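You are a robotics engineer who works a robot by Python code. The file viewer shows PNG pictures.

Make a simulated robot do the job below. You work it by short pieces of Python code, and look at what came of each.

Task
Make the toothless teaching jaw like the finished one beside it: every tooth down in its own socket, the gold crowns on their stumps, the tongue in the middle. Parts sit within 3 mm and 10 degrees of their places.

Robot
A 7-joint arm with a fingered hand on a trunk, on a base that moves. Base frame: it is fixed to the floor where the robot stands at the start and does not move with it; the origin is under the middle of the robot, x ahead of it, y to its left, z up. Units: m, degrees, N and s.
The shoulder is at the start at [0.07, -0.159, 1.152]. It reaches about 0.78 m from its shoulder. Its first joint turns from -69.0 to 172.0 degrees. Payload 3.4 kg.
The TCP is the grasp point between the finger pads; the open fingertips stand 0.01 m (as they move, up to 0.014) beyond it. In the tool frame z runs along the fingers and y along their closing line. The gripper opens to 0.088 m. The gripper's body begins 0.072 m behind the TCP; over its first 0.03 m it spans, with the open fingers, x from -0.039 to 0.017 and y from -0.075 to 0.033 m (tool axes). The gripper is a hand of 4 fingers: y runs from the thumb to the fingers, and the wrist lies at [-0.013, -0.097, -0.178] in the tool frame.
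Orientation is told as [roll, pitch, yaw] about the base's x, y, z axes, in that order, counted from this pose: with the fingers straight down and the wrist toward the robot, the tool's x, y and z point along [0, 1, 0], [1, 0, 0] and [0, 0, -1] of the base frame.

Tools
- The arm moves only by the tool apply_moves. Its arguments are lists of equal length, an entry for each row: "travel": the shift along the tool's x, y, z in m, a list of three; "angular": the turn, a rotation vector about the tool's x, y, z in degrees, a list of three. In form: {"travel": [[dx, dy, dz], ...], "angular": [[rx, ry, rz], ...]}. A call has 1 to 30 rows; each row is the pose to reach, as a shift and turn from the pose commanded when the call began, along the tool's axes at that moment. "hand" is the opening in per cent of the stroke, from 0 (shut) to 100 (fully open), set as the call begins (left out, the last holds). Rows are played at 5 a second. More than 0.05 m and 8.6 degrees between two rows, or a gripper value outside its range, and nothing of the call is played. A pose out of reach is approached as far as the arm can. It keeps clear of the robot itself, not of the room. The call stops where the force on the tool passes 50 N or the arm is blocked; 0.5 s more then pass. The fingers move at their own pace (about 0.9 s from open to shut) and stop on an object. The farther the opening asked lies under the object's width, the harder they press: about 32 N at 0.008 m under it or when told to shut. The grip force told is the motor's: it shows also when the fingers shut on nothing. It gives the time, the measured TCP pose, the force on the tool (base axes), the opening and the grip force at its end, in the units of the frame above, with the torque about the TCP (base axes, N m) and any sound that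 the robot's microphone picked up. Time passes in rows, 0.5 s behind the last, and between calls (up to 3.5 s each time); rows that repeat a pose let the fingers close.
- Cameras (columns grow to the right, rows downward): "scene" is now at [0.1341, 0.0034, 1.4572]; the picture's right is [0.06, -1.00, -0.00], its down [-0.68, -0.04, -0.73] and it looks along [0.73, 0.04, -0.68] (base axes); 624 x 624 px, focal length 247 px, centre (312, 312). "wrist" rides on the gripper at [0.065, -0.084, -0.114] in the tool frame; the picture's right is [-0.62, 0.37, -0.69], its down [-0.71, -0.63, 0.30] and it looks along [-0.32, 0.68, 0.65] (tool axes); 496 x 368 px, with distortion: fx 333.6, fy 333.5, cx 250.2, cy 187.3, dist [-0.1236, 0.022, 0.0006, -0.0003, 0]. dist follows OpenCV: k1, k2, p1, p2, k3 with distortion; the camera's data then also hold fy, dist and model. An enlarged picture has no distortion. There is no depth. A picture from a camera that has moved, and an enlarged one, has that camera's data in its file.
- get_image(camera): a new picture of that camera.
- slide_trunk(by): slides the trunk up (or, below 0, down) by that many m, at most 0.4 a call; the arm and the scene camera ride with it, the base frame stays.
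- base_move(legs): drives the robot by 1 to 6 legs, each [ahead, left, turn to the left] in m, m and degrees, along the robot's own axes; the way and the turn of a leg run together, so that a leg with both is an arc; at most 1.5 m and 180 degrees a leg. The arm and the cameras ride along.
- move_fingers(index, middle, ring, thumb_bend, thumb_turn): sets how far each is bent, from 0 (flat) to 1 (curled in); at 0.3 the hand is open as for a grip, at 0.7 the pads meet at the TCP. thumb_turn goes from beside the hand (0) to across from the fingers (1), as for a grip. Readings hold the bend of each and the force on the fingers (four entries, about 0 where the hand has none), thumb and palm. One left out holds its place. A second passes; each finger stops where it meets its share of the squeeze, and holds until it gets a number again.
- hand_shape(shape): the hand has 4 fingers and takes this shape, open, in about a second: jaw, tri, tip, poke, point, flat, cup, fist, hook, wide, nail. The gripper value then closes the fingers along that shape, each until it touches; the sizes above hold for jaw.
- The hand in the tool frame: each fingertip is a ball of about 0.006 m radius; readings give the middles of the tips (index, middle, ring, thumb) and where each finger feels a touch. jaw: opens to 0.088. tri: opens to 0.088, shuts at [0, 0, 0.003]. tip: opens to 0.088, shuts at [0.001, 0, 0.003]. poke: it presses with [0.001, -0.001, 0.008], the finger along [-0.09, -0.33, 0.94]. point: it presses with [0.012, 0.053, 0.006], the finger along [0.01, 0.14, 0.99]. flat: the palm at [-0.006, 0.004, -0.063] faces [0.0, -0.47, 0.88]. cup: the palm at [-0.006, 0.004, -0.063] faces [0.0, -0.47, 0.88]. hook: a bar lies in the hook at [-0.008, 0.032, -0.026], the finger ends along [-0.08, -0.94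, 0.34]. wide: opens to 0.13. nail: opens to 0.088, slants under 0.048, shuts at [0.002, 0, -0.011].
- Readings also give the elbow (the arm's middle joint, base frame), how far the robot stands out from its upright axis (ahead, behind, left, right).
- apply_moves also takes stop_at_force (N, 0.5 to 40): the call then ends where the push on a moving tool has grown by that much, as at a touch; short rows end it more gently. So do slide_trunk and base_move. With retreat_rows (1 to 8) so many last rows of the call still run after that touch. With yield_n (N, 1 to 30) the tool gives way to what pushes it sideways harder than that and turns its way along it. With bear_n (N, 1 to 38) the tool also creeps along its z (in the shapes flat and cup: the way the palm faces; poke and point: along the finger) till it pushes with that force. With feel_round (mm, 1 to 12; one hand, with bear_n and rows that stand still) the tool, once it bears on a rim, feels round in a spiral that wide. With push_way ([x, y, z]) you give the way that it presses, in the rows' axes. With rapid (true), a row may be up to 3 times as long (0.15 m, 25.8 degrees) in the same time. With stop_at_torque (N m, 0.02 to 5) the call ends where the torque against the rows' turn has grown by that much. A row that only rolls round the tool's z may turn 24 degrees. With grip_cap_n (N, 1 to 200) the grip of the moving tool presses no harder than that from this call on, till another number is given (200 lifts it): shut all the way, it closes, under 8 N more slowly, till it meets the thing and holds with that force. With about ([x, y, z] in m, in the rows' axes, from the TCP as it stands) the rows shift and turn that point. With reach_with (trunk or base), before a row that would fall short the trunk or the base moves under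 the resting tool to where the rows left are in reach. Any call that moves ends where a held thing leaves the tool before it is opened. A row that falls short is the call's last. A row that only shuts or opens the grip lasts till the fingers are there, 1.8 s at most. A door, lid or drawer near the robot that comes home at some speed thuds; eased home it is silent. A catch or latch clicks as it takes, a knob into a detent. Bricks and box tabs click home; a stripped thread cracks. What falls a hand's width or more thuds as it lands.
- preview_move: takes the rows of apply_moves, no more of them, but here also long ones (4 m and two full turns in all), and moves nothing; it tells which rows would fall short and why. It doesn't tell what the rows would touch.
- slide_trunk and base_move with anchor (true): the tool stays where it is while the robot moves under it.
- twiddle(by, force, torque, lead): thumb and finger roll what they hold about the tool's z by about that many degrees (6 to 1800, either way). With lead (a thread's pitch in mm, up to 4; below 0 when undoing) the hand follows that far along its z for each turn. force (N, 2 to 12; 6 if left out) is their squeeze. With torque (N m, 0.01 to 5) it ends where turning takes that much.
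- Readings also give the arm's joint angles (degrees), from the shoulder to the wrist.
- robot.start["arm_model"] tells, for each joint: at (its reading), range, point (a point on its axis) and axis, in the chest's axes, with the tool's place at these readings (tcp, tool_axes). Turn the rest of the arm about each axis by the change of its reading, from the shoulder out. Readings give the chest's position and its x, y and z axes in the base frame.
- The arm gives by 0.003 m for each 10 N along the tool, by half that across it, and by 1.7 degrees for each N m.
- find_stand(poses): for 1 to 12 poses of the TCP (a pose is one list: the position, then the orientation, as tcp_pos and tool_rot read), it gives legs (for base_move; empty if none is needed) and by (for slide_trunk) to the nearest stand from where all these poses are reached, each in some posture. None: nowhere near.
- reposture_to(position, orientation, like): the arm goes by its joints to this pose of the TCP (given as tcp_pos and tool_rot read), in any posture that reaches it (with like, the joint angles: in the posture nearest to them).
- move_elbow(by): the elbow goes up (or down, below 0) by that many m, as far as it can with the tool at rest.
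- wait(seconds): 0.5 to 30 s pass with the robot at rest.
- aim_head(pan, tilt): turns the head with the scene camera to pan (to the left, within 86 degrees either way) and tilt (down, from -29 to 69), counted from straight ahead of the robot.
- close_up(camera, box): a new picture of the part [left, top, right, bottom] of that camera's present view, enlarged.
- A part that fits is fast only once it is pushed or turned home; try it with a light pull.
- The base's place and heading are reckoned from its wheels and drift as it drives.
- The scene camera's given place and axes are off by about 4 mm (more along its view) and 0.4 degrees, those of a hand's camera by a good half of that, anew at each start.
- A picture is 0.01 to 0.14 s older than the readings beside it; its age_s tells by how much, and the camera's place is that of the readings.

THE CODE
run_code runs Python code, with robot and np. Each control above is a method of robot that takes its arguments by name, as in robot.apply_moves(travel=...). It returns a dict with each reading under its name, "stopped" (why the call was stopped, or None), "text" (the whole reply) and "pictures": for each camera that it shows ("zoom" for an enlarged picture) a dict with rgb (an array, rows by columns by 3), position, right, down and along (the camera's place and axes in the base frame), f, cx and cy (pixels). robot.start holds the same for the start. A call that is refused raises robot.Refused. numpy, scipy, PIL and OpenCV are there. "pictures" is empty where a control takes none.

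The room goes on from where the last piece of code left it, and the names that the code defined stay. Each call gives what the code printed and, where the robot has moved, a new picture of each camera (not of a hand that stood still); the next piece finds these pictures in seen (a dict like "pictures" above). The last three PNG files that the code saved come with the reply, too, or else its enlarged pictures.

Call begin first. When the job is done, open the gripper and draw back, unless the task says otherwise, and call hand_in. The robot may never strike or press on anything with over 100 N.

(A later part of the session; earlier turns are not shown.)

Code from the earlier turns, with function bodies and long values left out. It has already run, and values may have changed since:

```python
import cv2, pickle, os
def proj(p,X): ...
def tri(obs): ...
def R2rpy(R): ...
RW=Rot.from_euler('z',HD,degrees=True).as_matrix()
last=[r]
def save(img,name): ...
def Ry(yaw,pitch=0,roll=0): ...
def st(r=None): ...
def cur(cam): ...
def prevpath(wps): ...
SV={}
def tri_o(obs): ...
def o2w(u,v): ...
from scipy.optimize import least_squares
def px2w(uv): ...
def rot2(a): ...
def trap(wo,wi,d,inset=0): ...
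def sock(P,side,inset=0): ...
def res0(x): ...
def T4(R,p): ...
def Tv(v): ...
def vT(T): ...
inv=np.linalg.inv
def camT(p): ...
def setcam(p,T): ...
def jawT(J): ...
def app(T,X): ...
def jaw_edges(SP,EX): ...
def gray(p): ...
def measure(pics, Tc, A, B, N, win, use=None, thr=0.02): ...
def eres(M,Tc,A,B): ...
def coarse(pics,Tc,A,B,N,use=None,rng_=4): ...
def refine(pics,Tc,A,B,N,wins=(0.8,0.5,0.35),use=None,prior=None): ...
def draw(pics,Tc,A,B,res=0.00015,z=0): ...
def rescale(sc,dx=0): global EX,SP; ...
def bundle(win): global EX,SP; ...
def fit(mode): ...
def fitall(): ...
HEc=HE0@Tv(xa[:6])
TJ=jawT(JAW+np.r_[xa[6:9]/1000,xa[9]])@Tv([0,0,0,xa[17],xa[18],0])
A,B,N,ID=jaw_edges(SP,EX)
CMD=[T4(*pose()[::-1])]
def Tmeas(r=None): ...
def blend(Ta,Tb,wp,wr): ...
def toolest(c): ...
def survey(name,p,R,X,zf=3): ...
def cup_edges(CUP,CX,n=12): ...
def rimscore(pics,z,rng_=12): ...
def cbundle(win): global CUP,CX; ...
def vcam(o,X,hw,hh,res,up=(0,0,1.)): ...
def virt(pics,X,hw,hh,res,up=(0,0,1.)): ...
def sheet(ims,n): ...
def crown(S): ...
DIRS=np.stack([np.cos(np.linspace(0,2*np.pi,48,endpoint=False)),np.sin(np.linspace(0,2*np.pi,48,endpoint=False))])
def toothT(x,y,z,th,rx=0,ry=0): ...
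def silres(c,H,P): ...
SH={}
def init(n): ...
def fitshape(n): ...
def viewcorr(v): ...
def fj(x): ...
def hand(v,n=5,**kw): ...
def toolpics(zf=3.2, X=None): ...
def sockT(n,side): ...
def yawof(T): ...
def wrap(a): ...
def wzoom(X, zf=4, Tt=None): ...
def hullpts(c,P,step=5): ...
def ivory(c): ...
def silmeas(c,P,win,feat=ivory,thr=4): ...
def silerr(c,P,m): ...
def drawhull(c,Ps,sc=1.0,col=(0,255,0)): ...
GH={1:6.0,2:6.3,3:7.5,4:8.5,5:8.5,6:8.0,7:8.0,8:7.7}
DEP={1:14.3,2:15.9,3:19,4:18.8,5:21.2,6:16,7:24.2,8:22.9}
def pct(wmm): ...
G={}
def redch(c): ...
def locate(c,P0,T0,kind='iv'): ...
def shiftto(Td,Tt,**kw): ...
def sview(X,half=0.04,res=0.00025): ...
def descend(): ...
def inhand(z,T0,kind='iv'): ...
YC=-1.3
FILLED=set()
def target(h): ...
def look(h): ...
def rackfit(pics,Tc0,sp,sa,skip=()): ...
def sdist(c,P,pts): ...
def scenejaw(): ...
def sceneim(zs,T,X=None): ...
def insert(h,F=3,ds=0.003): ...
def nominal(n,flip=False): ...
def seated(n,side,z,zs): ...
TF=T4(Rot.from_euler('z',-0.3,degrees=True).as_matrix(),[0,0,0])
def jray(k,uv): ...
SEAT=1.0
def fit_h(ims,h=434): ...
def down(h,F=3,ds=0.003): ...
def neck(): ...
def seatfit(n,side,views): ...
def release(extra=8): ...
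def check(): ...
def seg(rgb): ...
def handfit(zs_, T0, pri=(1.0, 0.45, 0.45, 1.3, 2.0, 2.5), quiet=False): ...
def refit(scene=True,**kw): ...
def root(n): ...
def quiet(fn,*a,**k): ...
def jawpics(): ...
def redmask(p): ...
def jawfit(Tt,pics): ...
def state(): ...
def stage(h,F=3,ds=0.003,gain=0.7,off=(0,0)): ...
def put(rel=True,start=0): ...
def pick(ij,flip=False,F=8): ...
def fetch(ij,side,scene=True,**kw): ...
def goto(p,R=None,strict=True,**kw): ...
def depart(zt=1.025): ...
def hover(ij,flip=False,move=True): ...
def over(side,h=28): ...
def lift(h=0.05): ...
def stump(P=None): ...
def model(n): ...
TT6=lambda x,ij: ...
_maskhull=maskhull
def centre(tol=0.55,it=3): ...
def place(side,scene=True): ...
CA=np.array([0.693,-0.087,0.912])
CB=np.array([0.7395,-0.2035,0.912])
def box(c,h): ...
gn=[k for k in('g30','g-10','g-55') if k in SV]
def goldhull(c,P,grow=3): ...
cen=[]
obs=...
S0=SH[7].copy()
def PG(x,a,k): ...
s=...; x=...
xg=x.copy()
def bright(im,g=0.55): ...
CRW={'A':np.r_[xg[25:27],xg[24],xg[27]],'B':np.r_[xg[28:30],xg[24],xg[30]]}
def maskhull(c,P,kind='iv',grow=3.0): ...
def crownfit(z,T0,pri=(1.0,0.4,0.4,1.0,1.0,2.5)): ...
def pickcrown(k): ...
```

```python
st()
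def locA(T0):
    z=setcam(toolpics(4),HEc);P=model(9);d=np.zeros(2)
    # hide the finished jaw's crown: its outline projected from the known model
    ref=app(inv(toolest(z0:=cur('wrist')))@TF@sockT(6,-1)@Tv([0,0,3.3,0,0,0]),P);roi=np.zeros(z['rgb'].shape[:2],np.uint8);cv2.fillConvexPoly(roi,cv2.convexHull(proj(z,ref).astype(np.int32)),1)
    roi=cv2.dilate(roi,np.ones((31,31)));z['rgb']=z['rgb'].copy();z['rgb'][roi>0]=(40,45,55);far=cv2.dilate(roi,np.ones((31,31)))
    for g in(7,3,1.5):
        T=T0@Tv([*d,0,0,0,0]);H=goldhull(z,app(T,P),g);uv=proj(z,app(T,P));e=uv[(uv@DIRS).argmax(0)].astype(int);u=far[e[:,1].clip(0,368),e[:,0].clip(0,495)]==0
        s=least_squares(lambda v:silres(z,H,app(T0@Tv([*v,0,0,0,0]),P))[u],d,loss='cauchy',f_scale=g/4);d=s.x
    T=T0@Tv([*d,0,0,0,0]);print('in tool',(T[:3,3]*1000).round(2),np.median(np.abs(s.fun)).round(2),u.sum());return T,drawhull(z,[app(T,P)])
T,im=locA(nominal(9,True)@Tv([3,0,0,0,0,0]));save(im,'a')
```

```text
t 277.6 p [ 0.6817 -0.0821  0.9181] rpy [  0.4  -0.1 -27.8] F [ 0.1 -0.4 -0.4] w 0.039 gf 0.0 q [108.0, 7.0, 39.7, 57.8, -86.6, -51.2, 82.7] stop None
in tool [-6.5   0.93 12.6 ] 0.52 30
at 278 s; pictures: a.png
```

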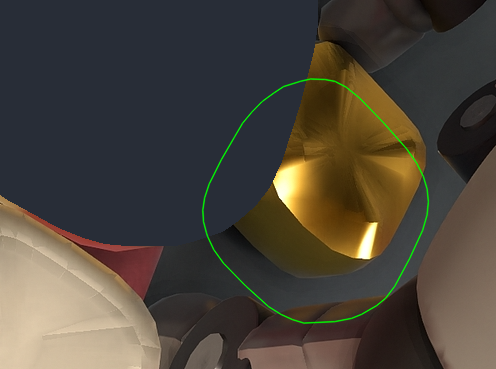

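```python
def ptsfit(z,T0,P,pts,yaw=False):
    s=least_squares(lambda v:np.r_[sdist(z,app(T0@Tv([v[0],v[1],0,0,0,v[2]]),P),pts),v[2]*0.3],np.zeros(3));T=T0@Tv([s.x[0],s.x[1],0,0,0,s.x[2]]);print('in tool',(T[:3,3]*1000).round(2),s.x[2].round(1),np.abs(s.fun).mean().round(2));return T
z=setcam(toolpics(4),HEc);T=ptsfit(z,nominal(9,True),model(9),[(320,40),(340,42),(375,70),(405,108),(426,148),(425,170),(405,220),(375,256),(345,272),(310,277),(280,265),(250,240),(230,218)])
d=T[:3,3]*1000-[0,YC,0];C=CMD[0]@Tv([d[0]*.9,d[1]*.9,0,0,0,0]);goto(C[:3,3],C[:3,:3],track=False,hold=2,ds=0.002);st()
z=setcam(toolpics(4),HEc);save(drawhull(z,[app(nominal(9,True),model(9))]),'a')
```

```text
in tool [-3.69  5.72 12.6 ] -0.2 0.15
t 278.9 p [ 0.6863 -0.0878  0.9174] rpy [  0.4   0.  -27.8] F [-0.4 -0.1  0.7] w 0.039 gf 0.0 q [107.4, 7.3, 39.7, 56.4, -86.1, -50.8, 81.2] stop None
at 279 s; pictures: scene, wrist, a.png
```

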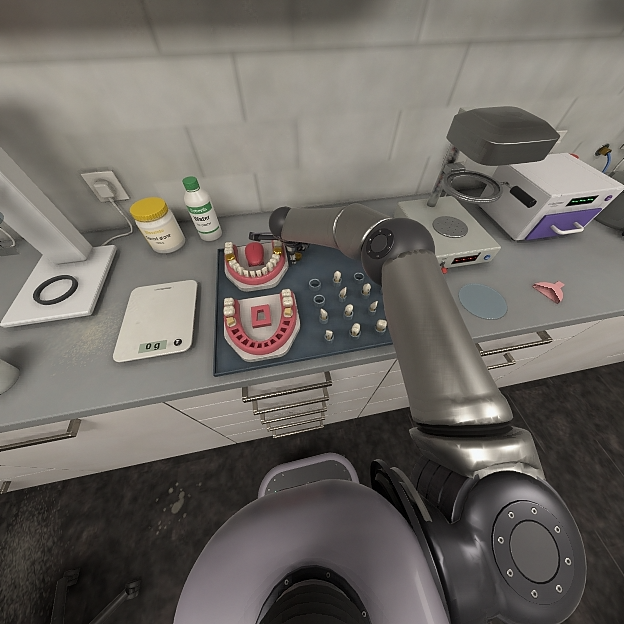

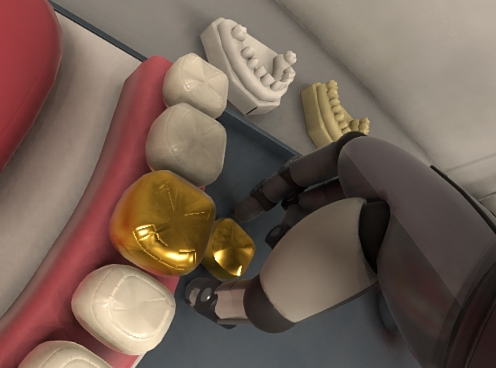

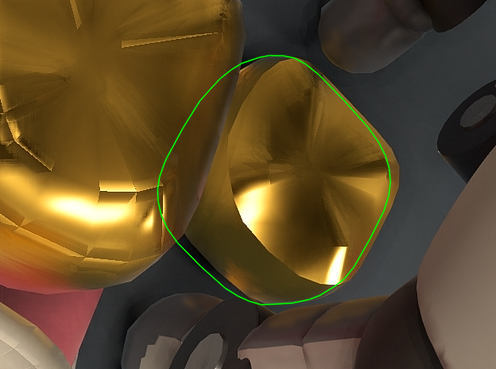

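```python
G['Th0']=ptsfit(z,nominal(9,True),model(9),[(270,57),(300,58),(325,76),(350,103),(385,140),(399,170),(396,195),(375,245),(348,282),(315,299),(280,304),(245,290),(210,262),(190,238)])
r=hand(0,n=8,grip_cap_n=8);print('w',r['grip_width'],r['grip_force'],r.get('touch'),r['mean force'])
lift(0.065);goto([0.64,-0.16,0.99],Ry(-10),hold=2);st()
T0=G['Th0'].copy();T0[1,3]=YC/1000;G['T0']=T0
G['zh']=toolpics(4,np.array([0,0,0.006]));G['Th'],im2=crownfit(G['zh'],T0);save(im2,'a')
```

```text
in tool [-1.23 -0.23 12.6 ] 0.2 0.16
w 0.021 7.8 [[0.001, 0.0112, 0.0036], None, None, [0.0007, -0.0126, 0.0015]] [0.04, 0.07, 0.04]
t 283.5 p [ 0.6862 -0.0857  0.9823] rpy [  0.4  -0.1 -27.8] F [ 0.2 -0.3 -1.6] w 0.0215 gf 8.1 q [113.6, 8.8, 43.1, 57.0, -82.8, -56.5, 75.6] stop None
t 285.0 p [ 0.6393 -0.1582  0.9909] rpy [ 0.2  0.  -9.8] F [-0.8 -1.1 -0.4] w 0.0219 gf 8.3 q [124.5, 29.9, 40.5, 82.2, -88.9, -44.4, 62.2] stop None
crown delta [ 1.12  0.58 -0.07  0.11  0.34  0.18] 0.27 38
at 285 s; pictures: scene, wrist, a.png
```

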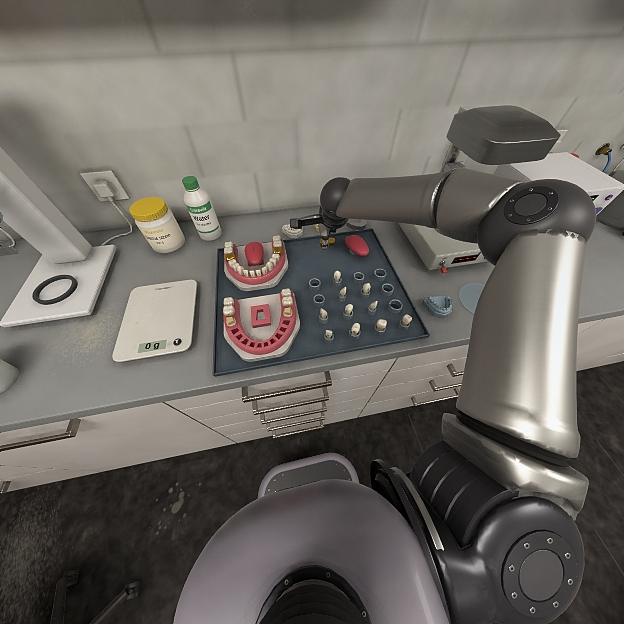

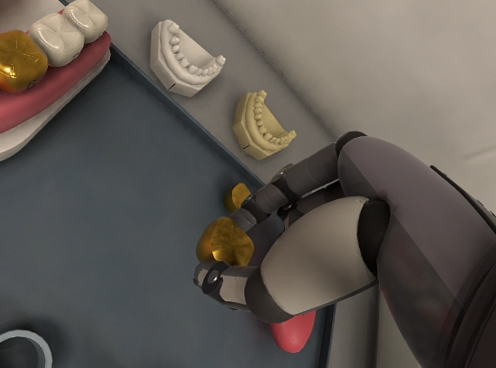

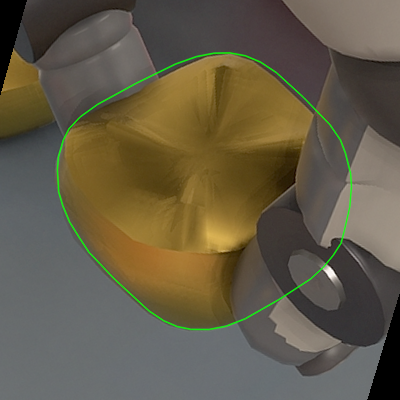

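```python
_sockT=sockT
def sockT(n,side): return _sockT(6,side)@Tv([0,0,SEAT+3.26,0,0,0]) if n==9 else _sockT(n,side)
def clook():
    ps=jawpics();Tt,use=quiet(jawfit,toolest(ps[0]),ps);G['Tt']=Tt
    S_=inv(sockT(9,G['side']))@Tt@G['Th'];r=last[0];F=sockT(9,G['side'])[:3,:3].T@RW.T@np.array(r.get('mean force',r['wrist_force']))
    v=vT(S_);print('crown on stump',v.round(1),'F',F.round(1),'q',G['q'],'STOP' if r['stopped'] else '');return v,F
def cview():
    zs=quiet(scenejaw);zw=setcam(toolpics(3.5,np.array([0,0,0.014])),G['Tt']@HEc);T=G['Tt']@G['Th'];S6=_sockT(6,G['side'])@Tv([0,0,SEAT,0,0,0]);X=T[:3,3]
    G['vw']=virt([zw],X,0.022,0.026,0.0001);G['vs']=virt([zs],X,0.022,0.026,0.0001)
    return np.hstack([bright(drawhull(w,[app(T,model(9)),app(S6,stump())]),.75) for w in(G['vw'],G['vs'])])
def cover(side,h=14):
    G['side']=side;Td=target(h);y=R2rpy(Td[:3,:3])[2]
    via=depart()+[([0.55,-0.1,1.03],Ry(0)),(np.r_[Td[:2,3],1.02],Ry(y*0.8))];p1=np.r_[Td[:2,3],0.995]
    t=prevpath(via+[(p1,Td[:3,:3]),(target(0)[:3,3],Td[:3,:3])]);assert t.startswith('every row'),t
    r=goto(p1,Td[:3,:3],via=via,ds=0.03);assert not r['stopped']
    r=goto(Td[:3,3],Td[:3,:3],ds=0.006,hold=2,stop_at_force=3);st();return clook()
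cover(1);save(cview(),'a')
```

```text
t 290.9 p [0.4652 0.1014 0.9732] rpy [ -0.   -0.1 101.7] F [ 0.6 -0.7 -0.1] w 0.0205 gf 8.3 q [100.4, 22.1, 78.2, 86.7, -52.6, -55.5, -48.8] stop None
crown on stump [-0.2  0.8 13.3  0.1 -0.1  0. ] F [ 0.2  0.1 -0.1] q 74
at 291 s; pictures: scene, wrist, a.png
```

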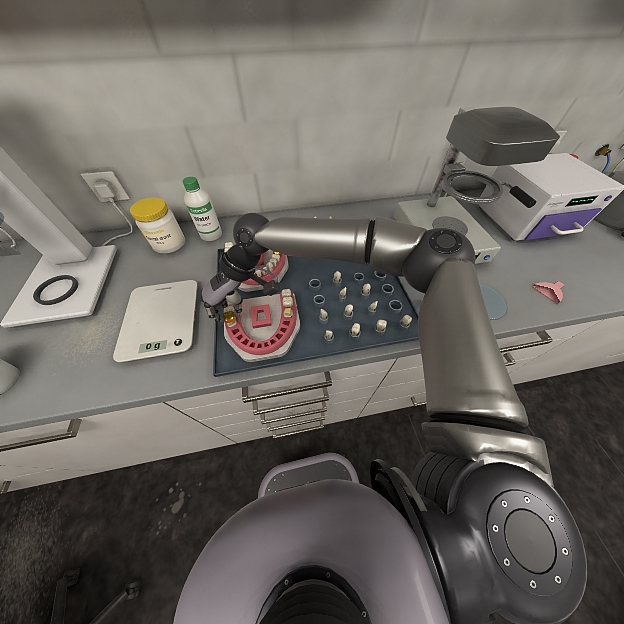

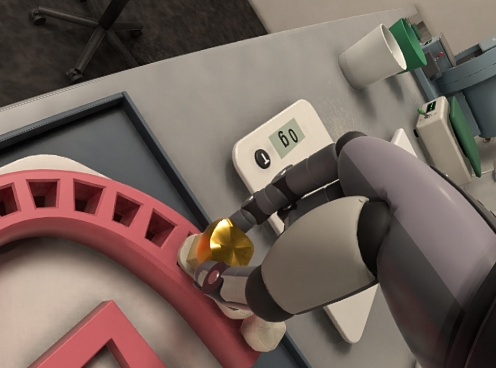

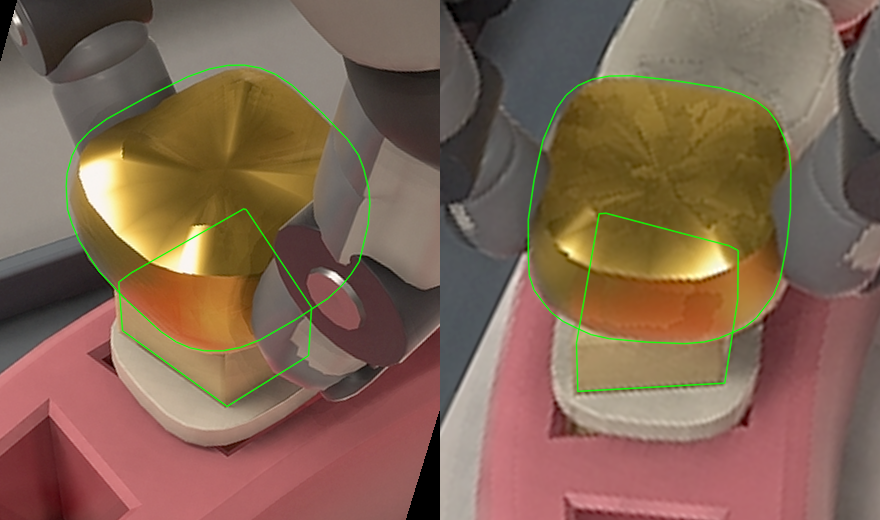

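```python
def cstage(h,F=2.5,ds=0.0015,gain=0.65,off=(0,0)):
    Td=target(h);Tt=G['Tt'];Td[:2,3]=Tt[:2,3]+gain*(Td[:2,3]-Tt[:2,3]);Td[:3,3]+=sockT(9,G['side'])[:3,:3]@np.r_[off,0]/1000;Td[:3,:3]=blend(Tt,Td,0,0.5)[:3,:3]
    shiftto(Td,Tt,ds=ds,hold=3,stop_at_force=F);return clook()
def cput():
    v,F=clook()
    for h in(12.3,11.8,11.4,11.2):
        if np.abs(v[:2]).max()<0.4 and v[2]<12.8: break
        v,F=cstage(h)
    v,F=cstage(6.5,gain=0.3)
    if v[2]<8:
        v,F=cstage(-1.2,gain=0.3,off=np.where(np.abs(F[:2])>0.6,F[:2]*0.2,0).clip(-.7,.7))
    return v,F
v,F=cput();save(cview(),'a')
```

```text
crown on stump [-0.2  0.8 13.3  0.1 -0.1  0. ] F [ 0.2  0.1 -0.1] q 74 
crown on stump [-0.1 -0.3 12.5  0.1 -0.1  0. ] F [ 0.  0. -0.] q 73 
crown on stump [ 0.2  1.3  6.6  0.1 -0.1  0. ] F [ 0.4  0.2 -0.1] q 71 
crown on stump [-0.4  0.5 -0.7 -0.2  0.   0.1] F [ 0.7 -0.1  0.3] q 71
at 296 s; pictures: scene, wrist, a.png
```

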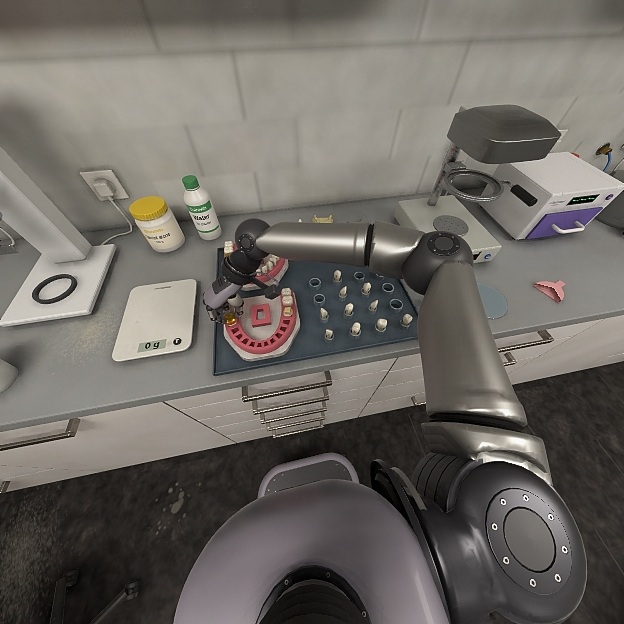

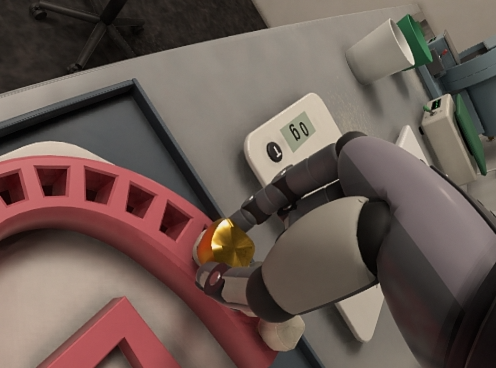

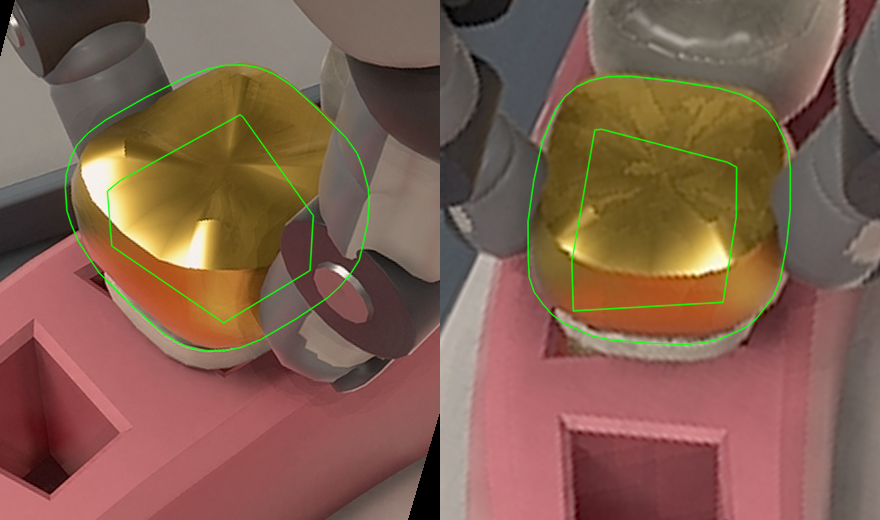

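```python
def crelease():
    hand(pct(34),n=5);z=toolpics(3.5,np.array([0,0,0.008]));ps=jawpics();Tt,_=quiet(jawfit,toolest(z),ps);z=setcam(z,Tt@HEc)
    lift(0.04);zs=quiet(scenejaw);T=sockT(9,G['side']);X=T[:3,3]+[0,0,.004]
    return [bright(drawhull(virt([c],X,0.022,0.022,0.0001),[app(T,model(9))]),.75) for c in(z,zs)]
save(fit_h(crelease()),'a')
save(fit_h(pickcrown('B')),'b')
```

```text
t 300.1 p [0.4669 0.1006 0.9993] rpy [ -0.3   0.1 101.6] F [ 0.5 -0.4  0.3] w 0.0337 gf 0.1 q [103.4, 22.2, 79.5, 86.3, -51.0, -58.1, -47.8] stop None
t 305.0 p [ 0.7272 -0.2026  0.9674] rpy [  0.1  -0.1 -20.6] F [-1.3  1.   0.3] w 0.0384 gf 0.0 q [104.6, 16.3, 43.7, 38.4, -73.1, -47.8, 44.4] stop None
shift [-0.88 -0.22] 0.243741904621686 0.065685042408237
t 307.5 p [ 0.7292 -0.2032  0.9175] rpy [  0.1  -0.1 -20.6] F [-0.8  0.9  0.7] w 0.0374 gf 0.0 q [98.7, 15.5, 44.4, 35.7, -75.4, -44.2, 45.8] stop None
in tool [-0.29  0.24 12.6 ] res 0.09
in tool [-0.76 -0.44 12.6 ] res 0.09
in tool [ 0.08 -1.19 12.6 ] res 0.07
yaw in tool [0.11 0.08 0.   0.   0.   0.3 ]
w 0.0226 8.1 [[0.0004, 0.0119, 0.0033], None, None, [0.0005, -0.0122, 0.0019]] [-0.3, -0.03, 0.11]
t 313.4 p [ 0.7333 -0.2048  0.9463] rpy [  0.1  -0.  -20.6] F [-0.4  0.5 -0.8] w 0.0226 gf 8.1 q [101.5, 15.6, 45.0, 35.3, -73.6, -47.0, 43.3] stop None
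crown delta [ 2.03 -0.23  0.55 -0.54 -0.13  0.23] 0.25 40
at 313 s; pictures: scene, wrist, a.png, b.png
```

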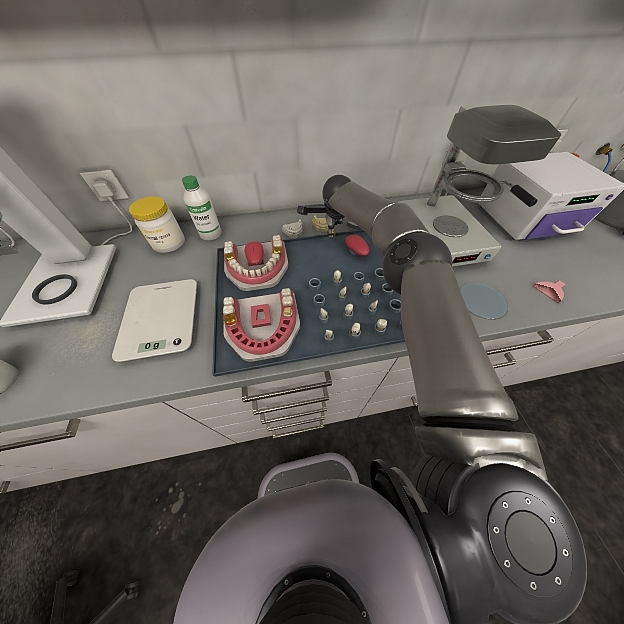

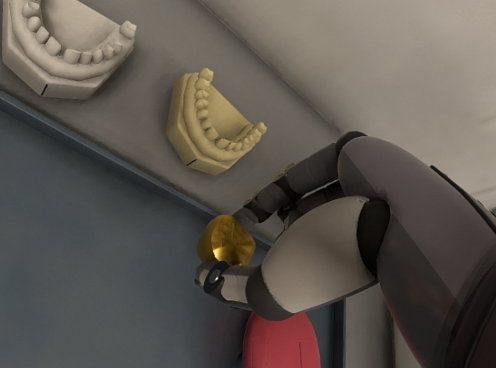

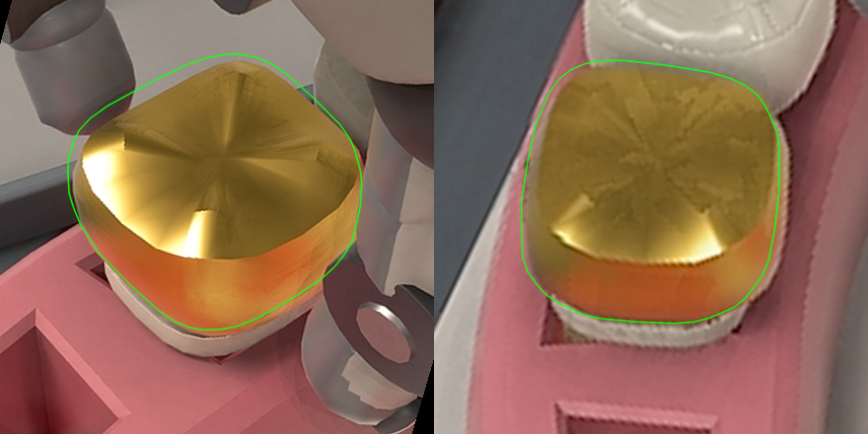

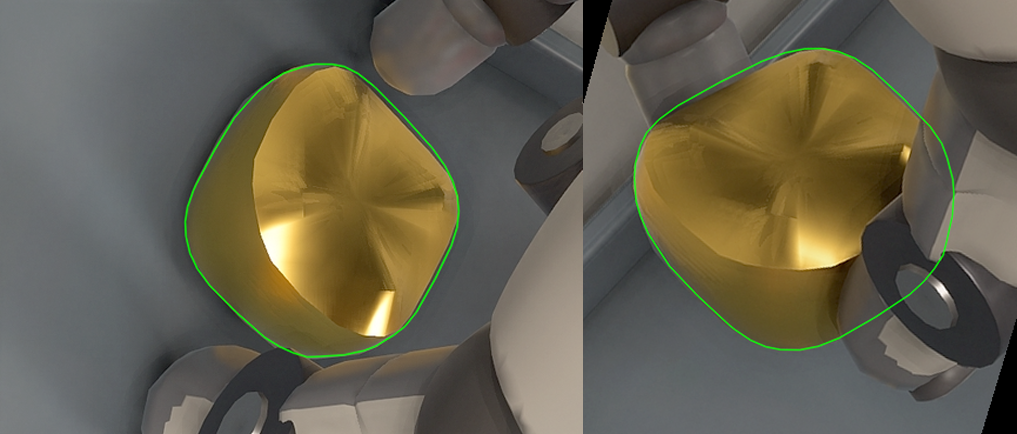

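```python
goto([0.68,-0.17,0.99],Ry(-20),via=[(CMD[0][:3,3]+[-0.01,0,0.04],CMD[0][:3,:3])],hold=2)
G['zh']=toolpics(4,np.array([0,0,0.006]));G['Th'],im2=crownfit(G['zh'],G['T0'],(2,.4,.4,1,1,2.5))
cover(-1);save(fit_h([im2,cview()],520),'a')
```

```text
crown delta [ 2.11 -0.29  0.44 -0.5  -0.25  0.04] 0.24 40
t 321.3 p [ 0.4648 -0.0285  0.9751] rpy [   0.6   -0.3 -103.5] F [ 0.2 -0.4 -0.5] w 0.0226 gf 7.7 q [129.5, -4.1, 40.1, 85.3, -49.3, -90.0, 160.1] stop None
crown on stump [ 0.4  0.4 14.  -0.  -0.2  0.3] F [ 0.1  0.  -0. ] q 14
at 321 s; pictures: scene, wrist, a.png
```

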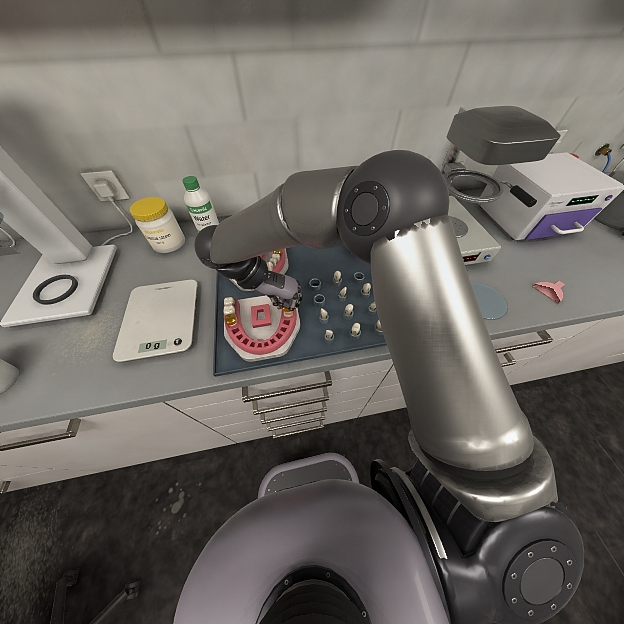

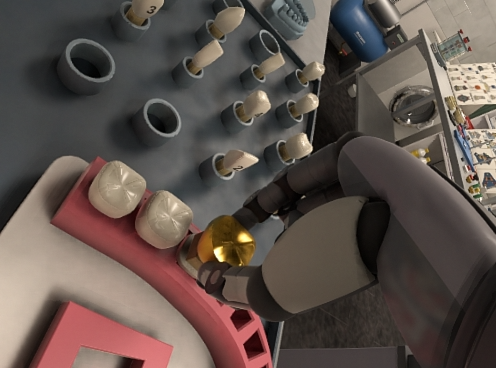

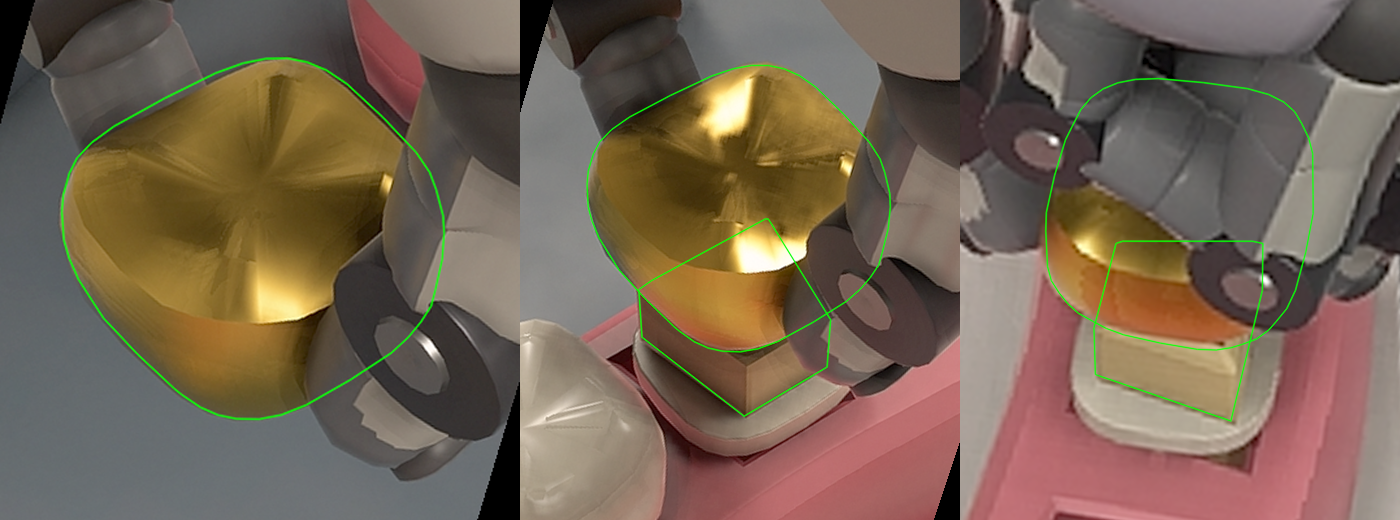

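```python
v,F=cput();save(cview(),'a')
```

```text
crown on stump [ 0.   0.4 13.9  0.  -0.2  0.3] F [ 0.1  0.  -0. ] q 0 
crown on stump [ 0.9 -0.2 11.8 -0.1 -0.2 -0.2] F [-0.2  0.2 -0.1] q 16 
crown on stump [ 1.   0.1 11.7 -0.  -0.2 -0.1] F [-0.2  0.2 -0.3] q 15 
crown on stump [ 0.  -0.2 11.9 -0.1  0.3 -0.2] F [-0.1  0.1  0.3] q 14 
crown on stump [-0.8  0.1  5.6 -0.1  0.2 -0.2] F [ 0.3 -0.1 -0.2] q 0 
crown on stump [-0.4 -0.3 -0.8  0.2 -0.1  0.3] F [ 0.5 -0.3  0.3] q 14
at 329 s; pictures: scene, wrist, a.png
```

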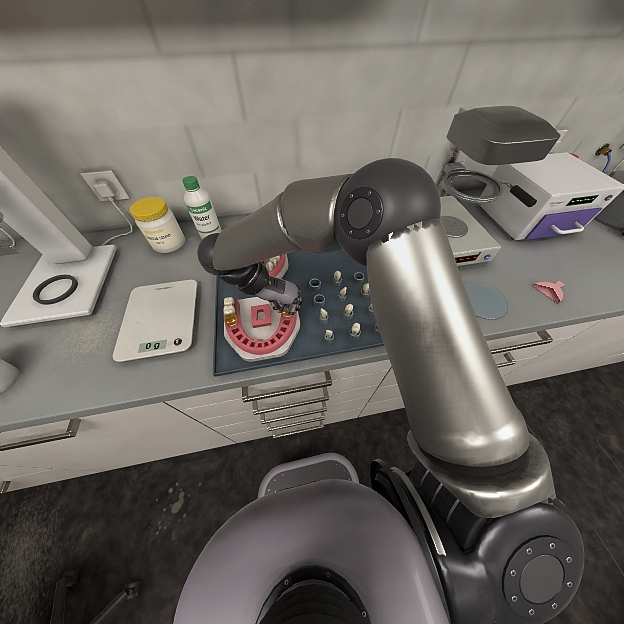

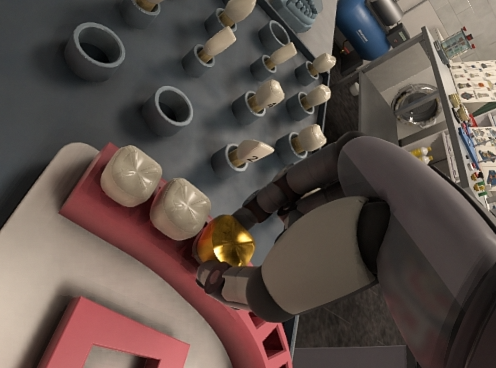

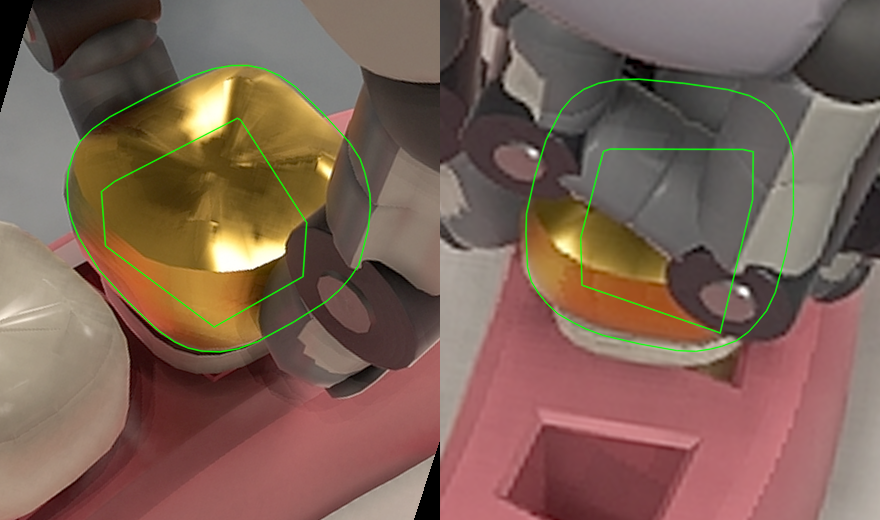

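```python
save(fit_h(crelease()),'c')
ims=pick((3,1));save(fit_h(ims),'b');assert G['ok']
place(1)
```

```text
t 332.5 p [ 0.4634 -0.0281  0.9988] rpy [   0.8   -0.1 -103.6] F [-0.5  0.3  0.3] w 0.0352 gf 0.0 q [132.3, -3.4, 41.1, 85.0, -48.1, -92.4, 158.7] stop None
t 336.2 p [ 0.3964 -0.175   0.9854] rpy [  0.1  -0.1 -34.5] F [-0.4 -0.2 -0.4] w 0.0362 gf 0.0 q [154.6, 46.2, 28.1, 142.5, -106.4, -70.4, 118.8] stop None
tooth (3, 1) 5 shift [-0.44  0.83] dyaw 0.0 res 0.093
in tool [-0.03  1.1  11.5 ] res 0.12
in tool [-0.24 -0.5  11.5 ] res 0.13
in tool [-0.08 -0.75 11.5 ] res 0.14
in tool [-0.16 -1.35 11.5 ] res 0.13
w 0.0172 8.2 [-0.0007, 0.0124, 0.0023] [-0.0004, -0.0161, 0.0021] [[0.0008, 0.0095, 0.0025], None, None, [0.0005, -0.0116, 0.0018]] [0.07, 0.05, 0.19]
t 345.6 p [ 0.395  -0.1748  0.9874] rpy [  0.1  -0.1 -34.5] F [ 0.9 -0.4 -0.3] w 0.0172 gf 8.0 q [155.2, 46.0, 28.0, 142.6, -105.9, -70.3, 118.6] stop None
in-hand delta [ 0.1   0.3   0.08  0.82  0.45 -0.33] res 0.27 [19, 37] OK
scenejaw 148 [ 0.23  0.58  0.31  0.02  0.03 -0.15] 0.04
in-hand delta [-0.27  0.12  0.24  0.35 -0.94  0.07] res 0.35 [18, 38, 25] OK
change since lift [-0.2 -0.2  0.2 -0.5 -1.4  0.4]
neck 28.0 key xy [-0.6  0.7] F(sock) [ 0.   0.4 -0.1] w 0.0169 q 19 
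neck 25.1 key xy [ 0.2 -0.3] F(sock) [-0.1  0.1 -0.3] w 0.0154 q 16 
neck 15.2 key xy [ 0.1 -0.7] F(sock) [-0.2  0.2 -0.2] w 0.0149 q 14 
neck 7.9 key xy [0.8 0.2] F(sock) [0.5 0.  0.5] w 0.0149 q 0 
neck 0.9 key xy [-0.1 -1.4] F(sock) [ 0.5 -0.2  3.7] w 0.0153 q 0 STOP
at 361 s; pictures: scene, wrist, c.png, b.png, a.png
```

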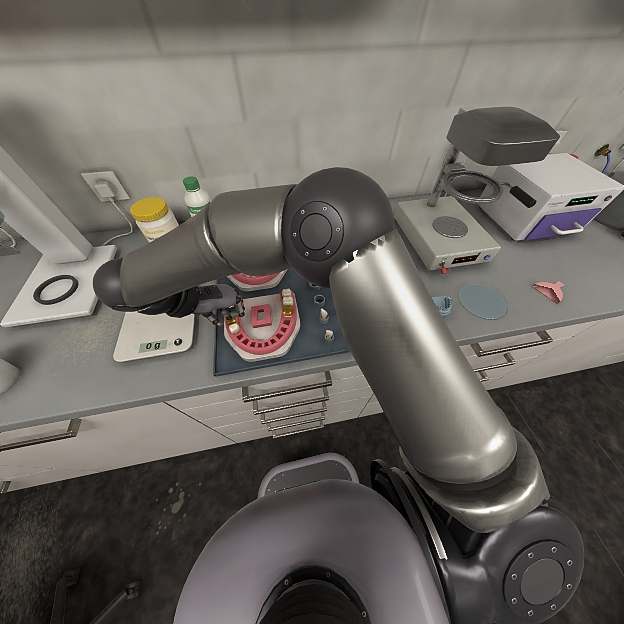

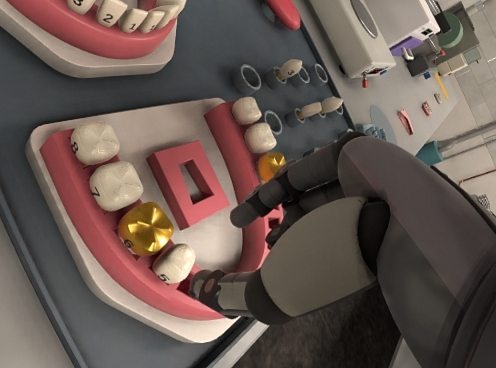

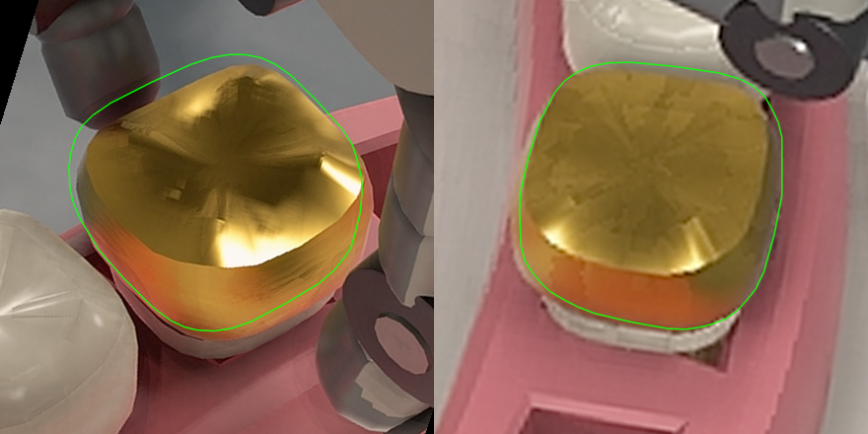

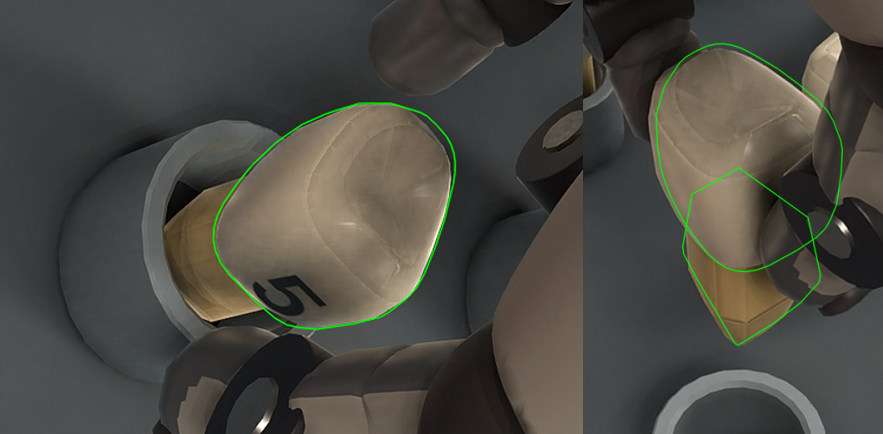

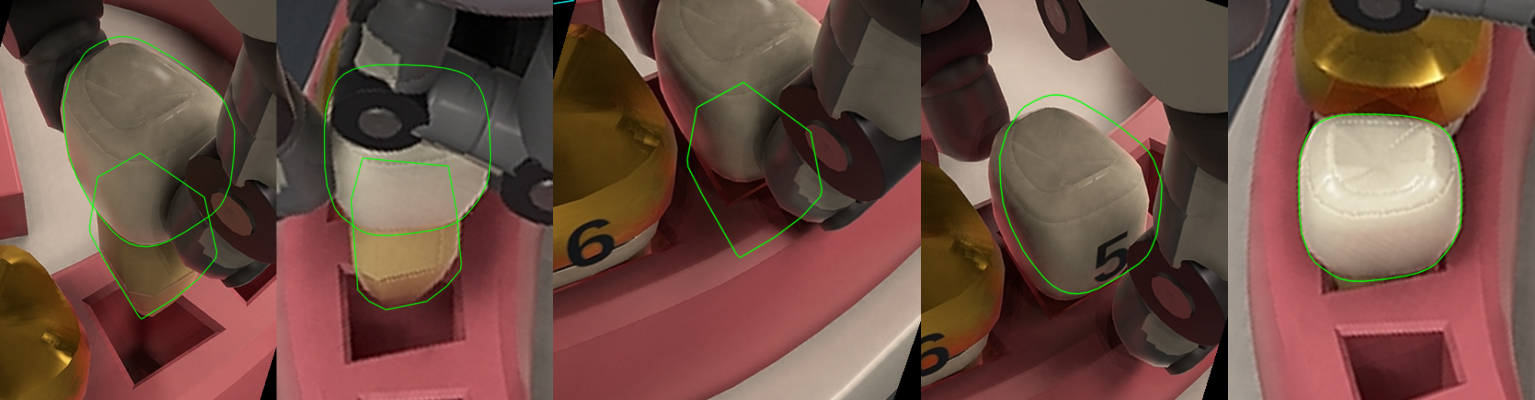

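```python
import inspect
def jawfit(Tt,pics):
    Tc0=inv(TJ)@Tt@HEc;use=~np.isin(ID,list(FILLED));ok=np.zeros(len(A),bool)
    for p in pics:
        q=setcam(p,Tc0);m=redmask(p);h,w=m.shape;good=np.ones(len(A),bool)
        mb=cv2.dilate(m,np.ones((15,15)))
        for t in(.2,.5,.8):
            uv=proj(q,A+t*(B-A));ins=(uv[:,0]>0)&(uv[:,0]<w-1)&(uv[:,1]>0)&(uv[:,1]<h-1);iv,iu=uv[:,1].clip(0,h-1).astype(int),uv[:,0].clip(0,w-1).astype(int)
            good&=ins&(np.where(ID==0,mb[iv,iu],m[iv,iu])>0)
        ok|=good
    use&=ok;G['q']=0
    if use.sum()<4: print('jawfit: too few');return Tt,use
    best=None
    for T_init in(coarse(pics,Tc0,A,B,N,use,2.0),Tc0):
        Tc=T_init
        for w in((0.8,0.5,0.35) if T_init is not Tc0 else (1.6,0.8,0.5,0.35)):
            M=measure(pics,Tc,A,B,N,w,use)
            if len(M)<4: break
            def f(v):
                T=Tc@Tv(v);e=eres(M,T,A,B)/0.1;e=np.sign(e)*np.sqrt(np.log1p((e*0.4/w)**2))*w/0.4
                return np.r_[e*0.5,vT(inv(Tt)@TJ@T@inv(HEc))/[.7,.7,.6,.1,.1,.1]]
            s=least_squares(f,np.zeros(6));Tc=Tc@Tv(s.x)
        if len(M)<4: continue
        e=eres(M,Tc,A,B);q=int((np.abs(e)<0.12).sum())
        if best is None or q>best[0]: best=(q,Tc,e)
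        if q>30: break
    if best is None: return Tt,use
    q,Tc,e=best;T=TJ@Tc@inv(HEc);good=q>=10 and q>0.55*len(e) and np.linalg.norm((T-Tt)[:3,3])<0.0025
    print('jawfit n',len(e),'inl',q,'med',np.median(np.abs(e)).round(3),'corr',((T-Tt)[:3,3]*1000).round(2),'' if good else 'WEAK')
    G['q']=q if good else 0
    return (T if good else Tt),use
def job(ij,side,scene=True):
    ims=pick(ij);save(fit_h(ims,300),'b');assert G['ok'];place(side,scene)
job((2,1),1)
```

```text
t 364.3 p [ 0.45   -0.1761  0.9838] rpy [  0.1   0.  -56.8] F [-0.2 -0.8 -0.3] w 0.0302 gf 0.1 q [144.2, 32.6, 33.1, 124.2, -92.9, -74.4, 130.8] stop None
tooth (2, 1) 4 shift [0.09 0.36] dyaw -0.1 res 0.088
in tool [-0.43  0.66 11.5 ] res 0.13
in tool [-0.17 -0.62 11.5 ] res 0.16
in tool [-0.15 -0.67 11.5 ] res 0.17
in tool [-0.17 -0.64 11.5 ] res 0.16
w 0.0127 7.7 [-0.0006, 0.0101, 0.0037] [-0.0006, -0.0152, 0.0022] [[0.0006, 0.0084, 0.0039], None, None, [0.0001, -0.0106, 0.0023]] [0.17, -0.24, 0.01]
t 373.2 p [ 0.4522 -0.1749  0.9872] rpy [  0.1   0.  -56.8] F [-0.2 -0.2  0.6] w 0.0128 gf 7.8 q [144.5, 32.8, 33.5, 123.9, -92.3, -74.8, 130.1] stop None
in-hand delta [ 0.18  0.3   0.1   0.73 -0.49 -0.52] res 0.35 [18, 36] OK
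scenejaw 132 [ 0.47  0.59  0.14  0.02  0.02 -0.14] 0.04
in-hand delta [ 0.55  0.11 -0.    0.84 -0.38 -0.22] res 0.34 [19, 36, 24] OK
change since lift [ 0.4 -0.2 -0.1  0.1  0.1  0.3]
neck 27.4 key xy [1.4 1.2] F(sock) [-0.1  0.  -0.2] w 0.0132 q 21 
neck 25.6 key xy [-0.2 -0.3] F(sock) [ 0.2  0.1 -0.1] w 0.0132 q 19 
neck 15.4 key xy [-0.2  0.8] F(sock) [ 0.4  0.4 -0.1] w 0.0131 q 19 
neck 7.0 key xy [-0.1  0.2] F(sock) [ 1.  -0.1  0.2] w 0.0131 q 15 
neck 0.6 key xy [-0.1 -0.1] F(sock) [2.1 0.1 3.5] w 0.0133 q 13 STOP
at 388 s; pictures: scene, wrist, b.png, a.png
```

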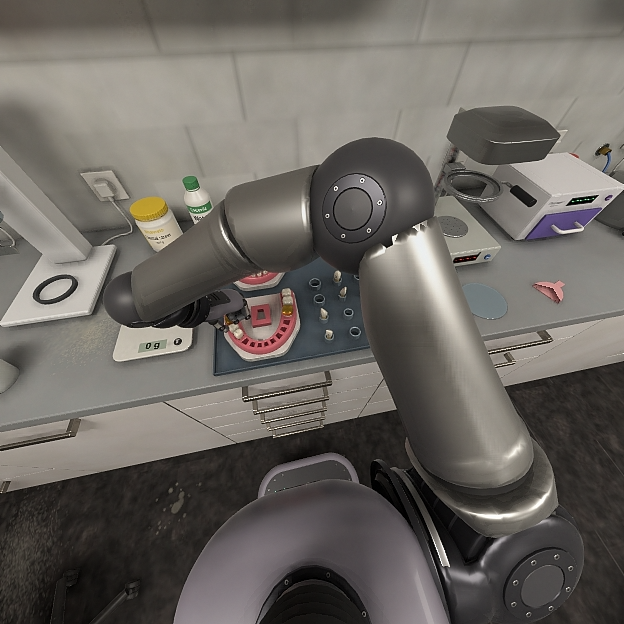

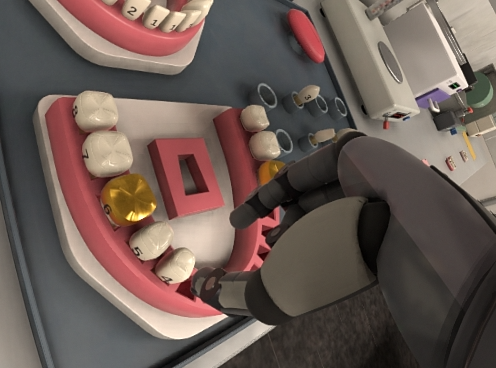

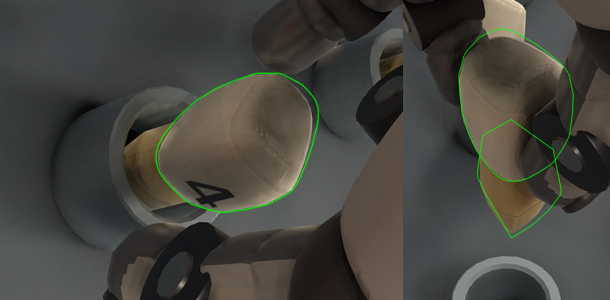

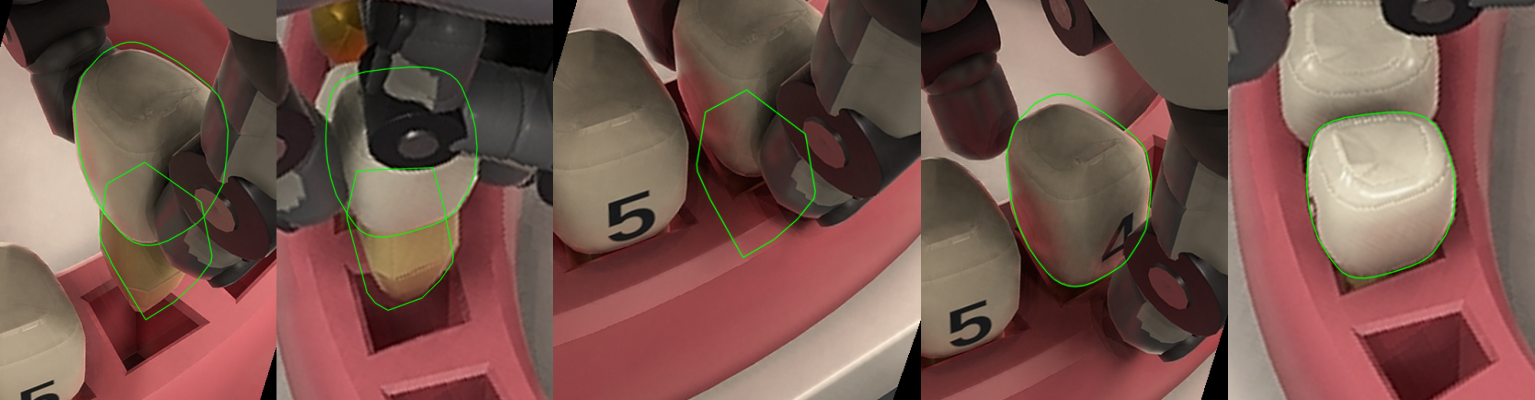

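```python
job((3,2),-1)
```

```text
t 393.0 p [ 0.3967 -0.2355  0.9844] rpy [ 0.2 -0.1 61.9] F [-0.2 -0.6 -0.3] w 0.0338 gf 0.1 q [154.3, 94.5, 31.8, 120.2, -68.9, -66.8, -36.9] stop None
tooth (3, 2) 5 shift [-0.72  0.12] dyaw 0.3 res 0.087
in tool [-0.72  0.94 11.5 ] res 0.14
in tool [ 0.32 -0.68 11.5 ] res 0.14
in tool [ 0.42 -0.66 11.5 ] res 0.14
in tool [-0.37 -1.76 11.5 ] res 0.15
w 0.016 7.9 [0.0002, 0.0129, 0.004] [0.0, -0.0153, 0.0022] [[0.0017, 0.0102, 0.0049], None, None, [0.0005, -0.0103, 0.0024]] [-0.12, 0.12, 0.09]
t 401.9 p [ 0.3944 -0.2354  0.9872] rpy [-0.3  0.2 61.8] F [-0.1  0.9  0.3] w 0.016 gf 8.3 q [153.8, 94.6, 33.0, 121.1, -69.6, -67.1, -35.9] stop None
in-hand delta [-0.1   0.37  0.17  0.7  -0.58 -0.1 ] res 0.29 [18, 36] OK
scenejaw 115 [ 0.39  0.54  0.2   0.02  0.04 -0.13] 0.05
in-hand delta [ 0.34  0.39  0.24  0.37 -0.16 -0.22] res 0.34 [19, 36, 22] OK
change since lift [ 0.4 -0.   0.1 -0.3  0.4 -0.1]
neck 28.5 key xy [2.2 0.8] F(sock) [-0.4 -0.4 -0.4] w 0.0153 q 88 
neck 24.3 key xy [-0.4 -1.1] F(sock) [ 0.   0.  -0.1] w 0.0153 q 91 
neck 24.8 key xy [-0.5 -0.8] F(sock) [-0.3  0.1 -0. ] w 0.0153 q 91 
neck 14.7 key xy [-0.3 -0.2] F(sock) [-0.3 -0.   0.1] w 0.0153 q 84 
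neck 7.4 key xy [0.1 0.5] F(sock) [-0.2 -0.1 -0.3] w 0.0153 q 86 
neck 0.9 key xy [ 0.5 -0. ] F(sock) [0.7 0.5 2.5] w 0.0148 q 82 STOP
at 417 s; pictures: scene, wrist, b.png, a.png
```

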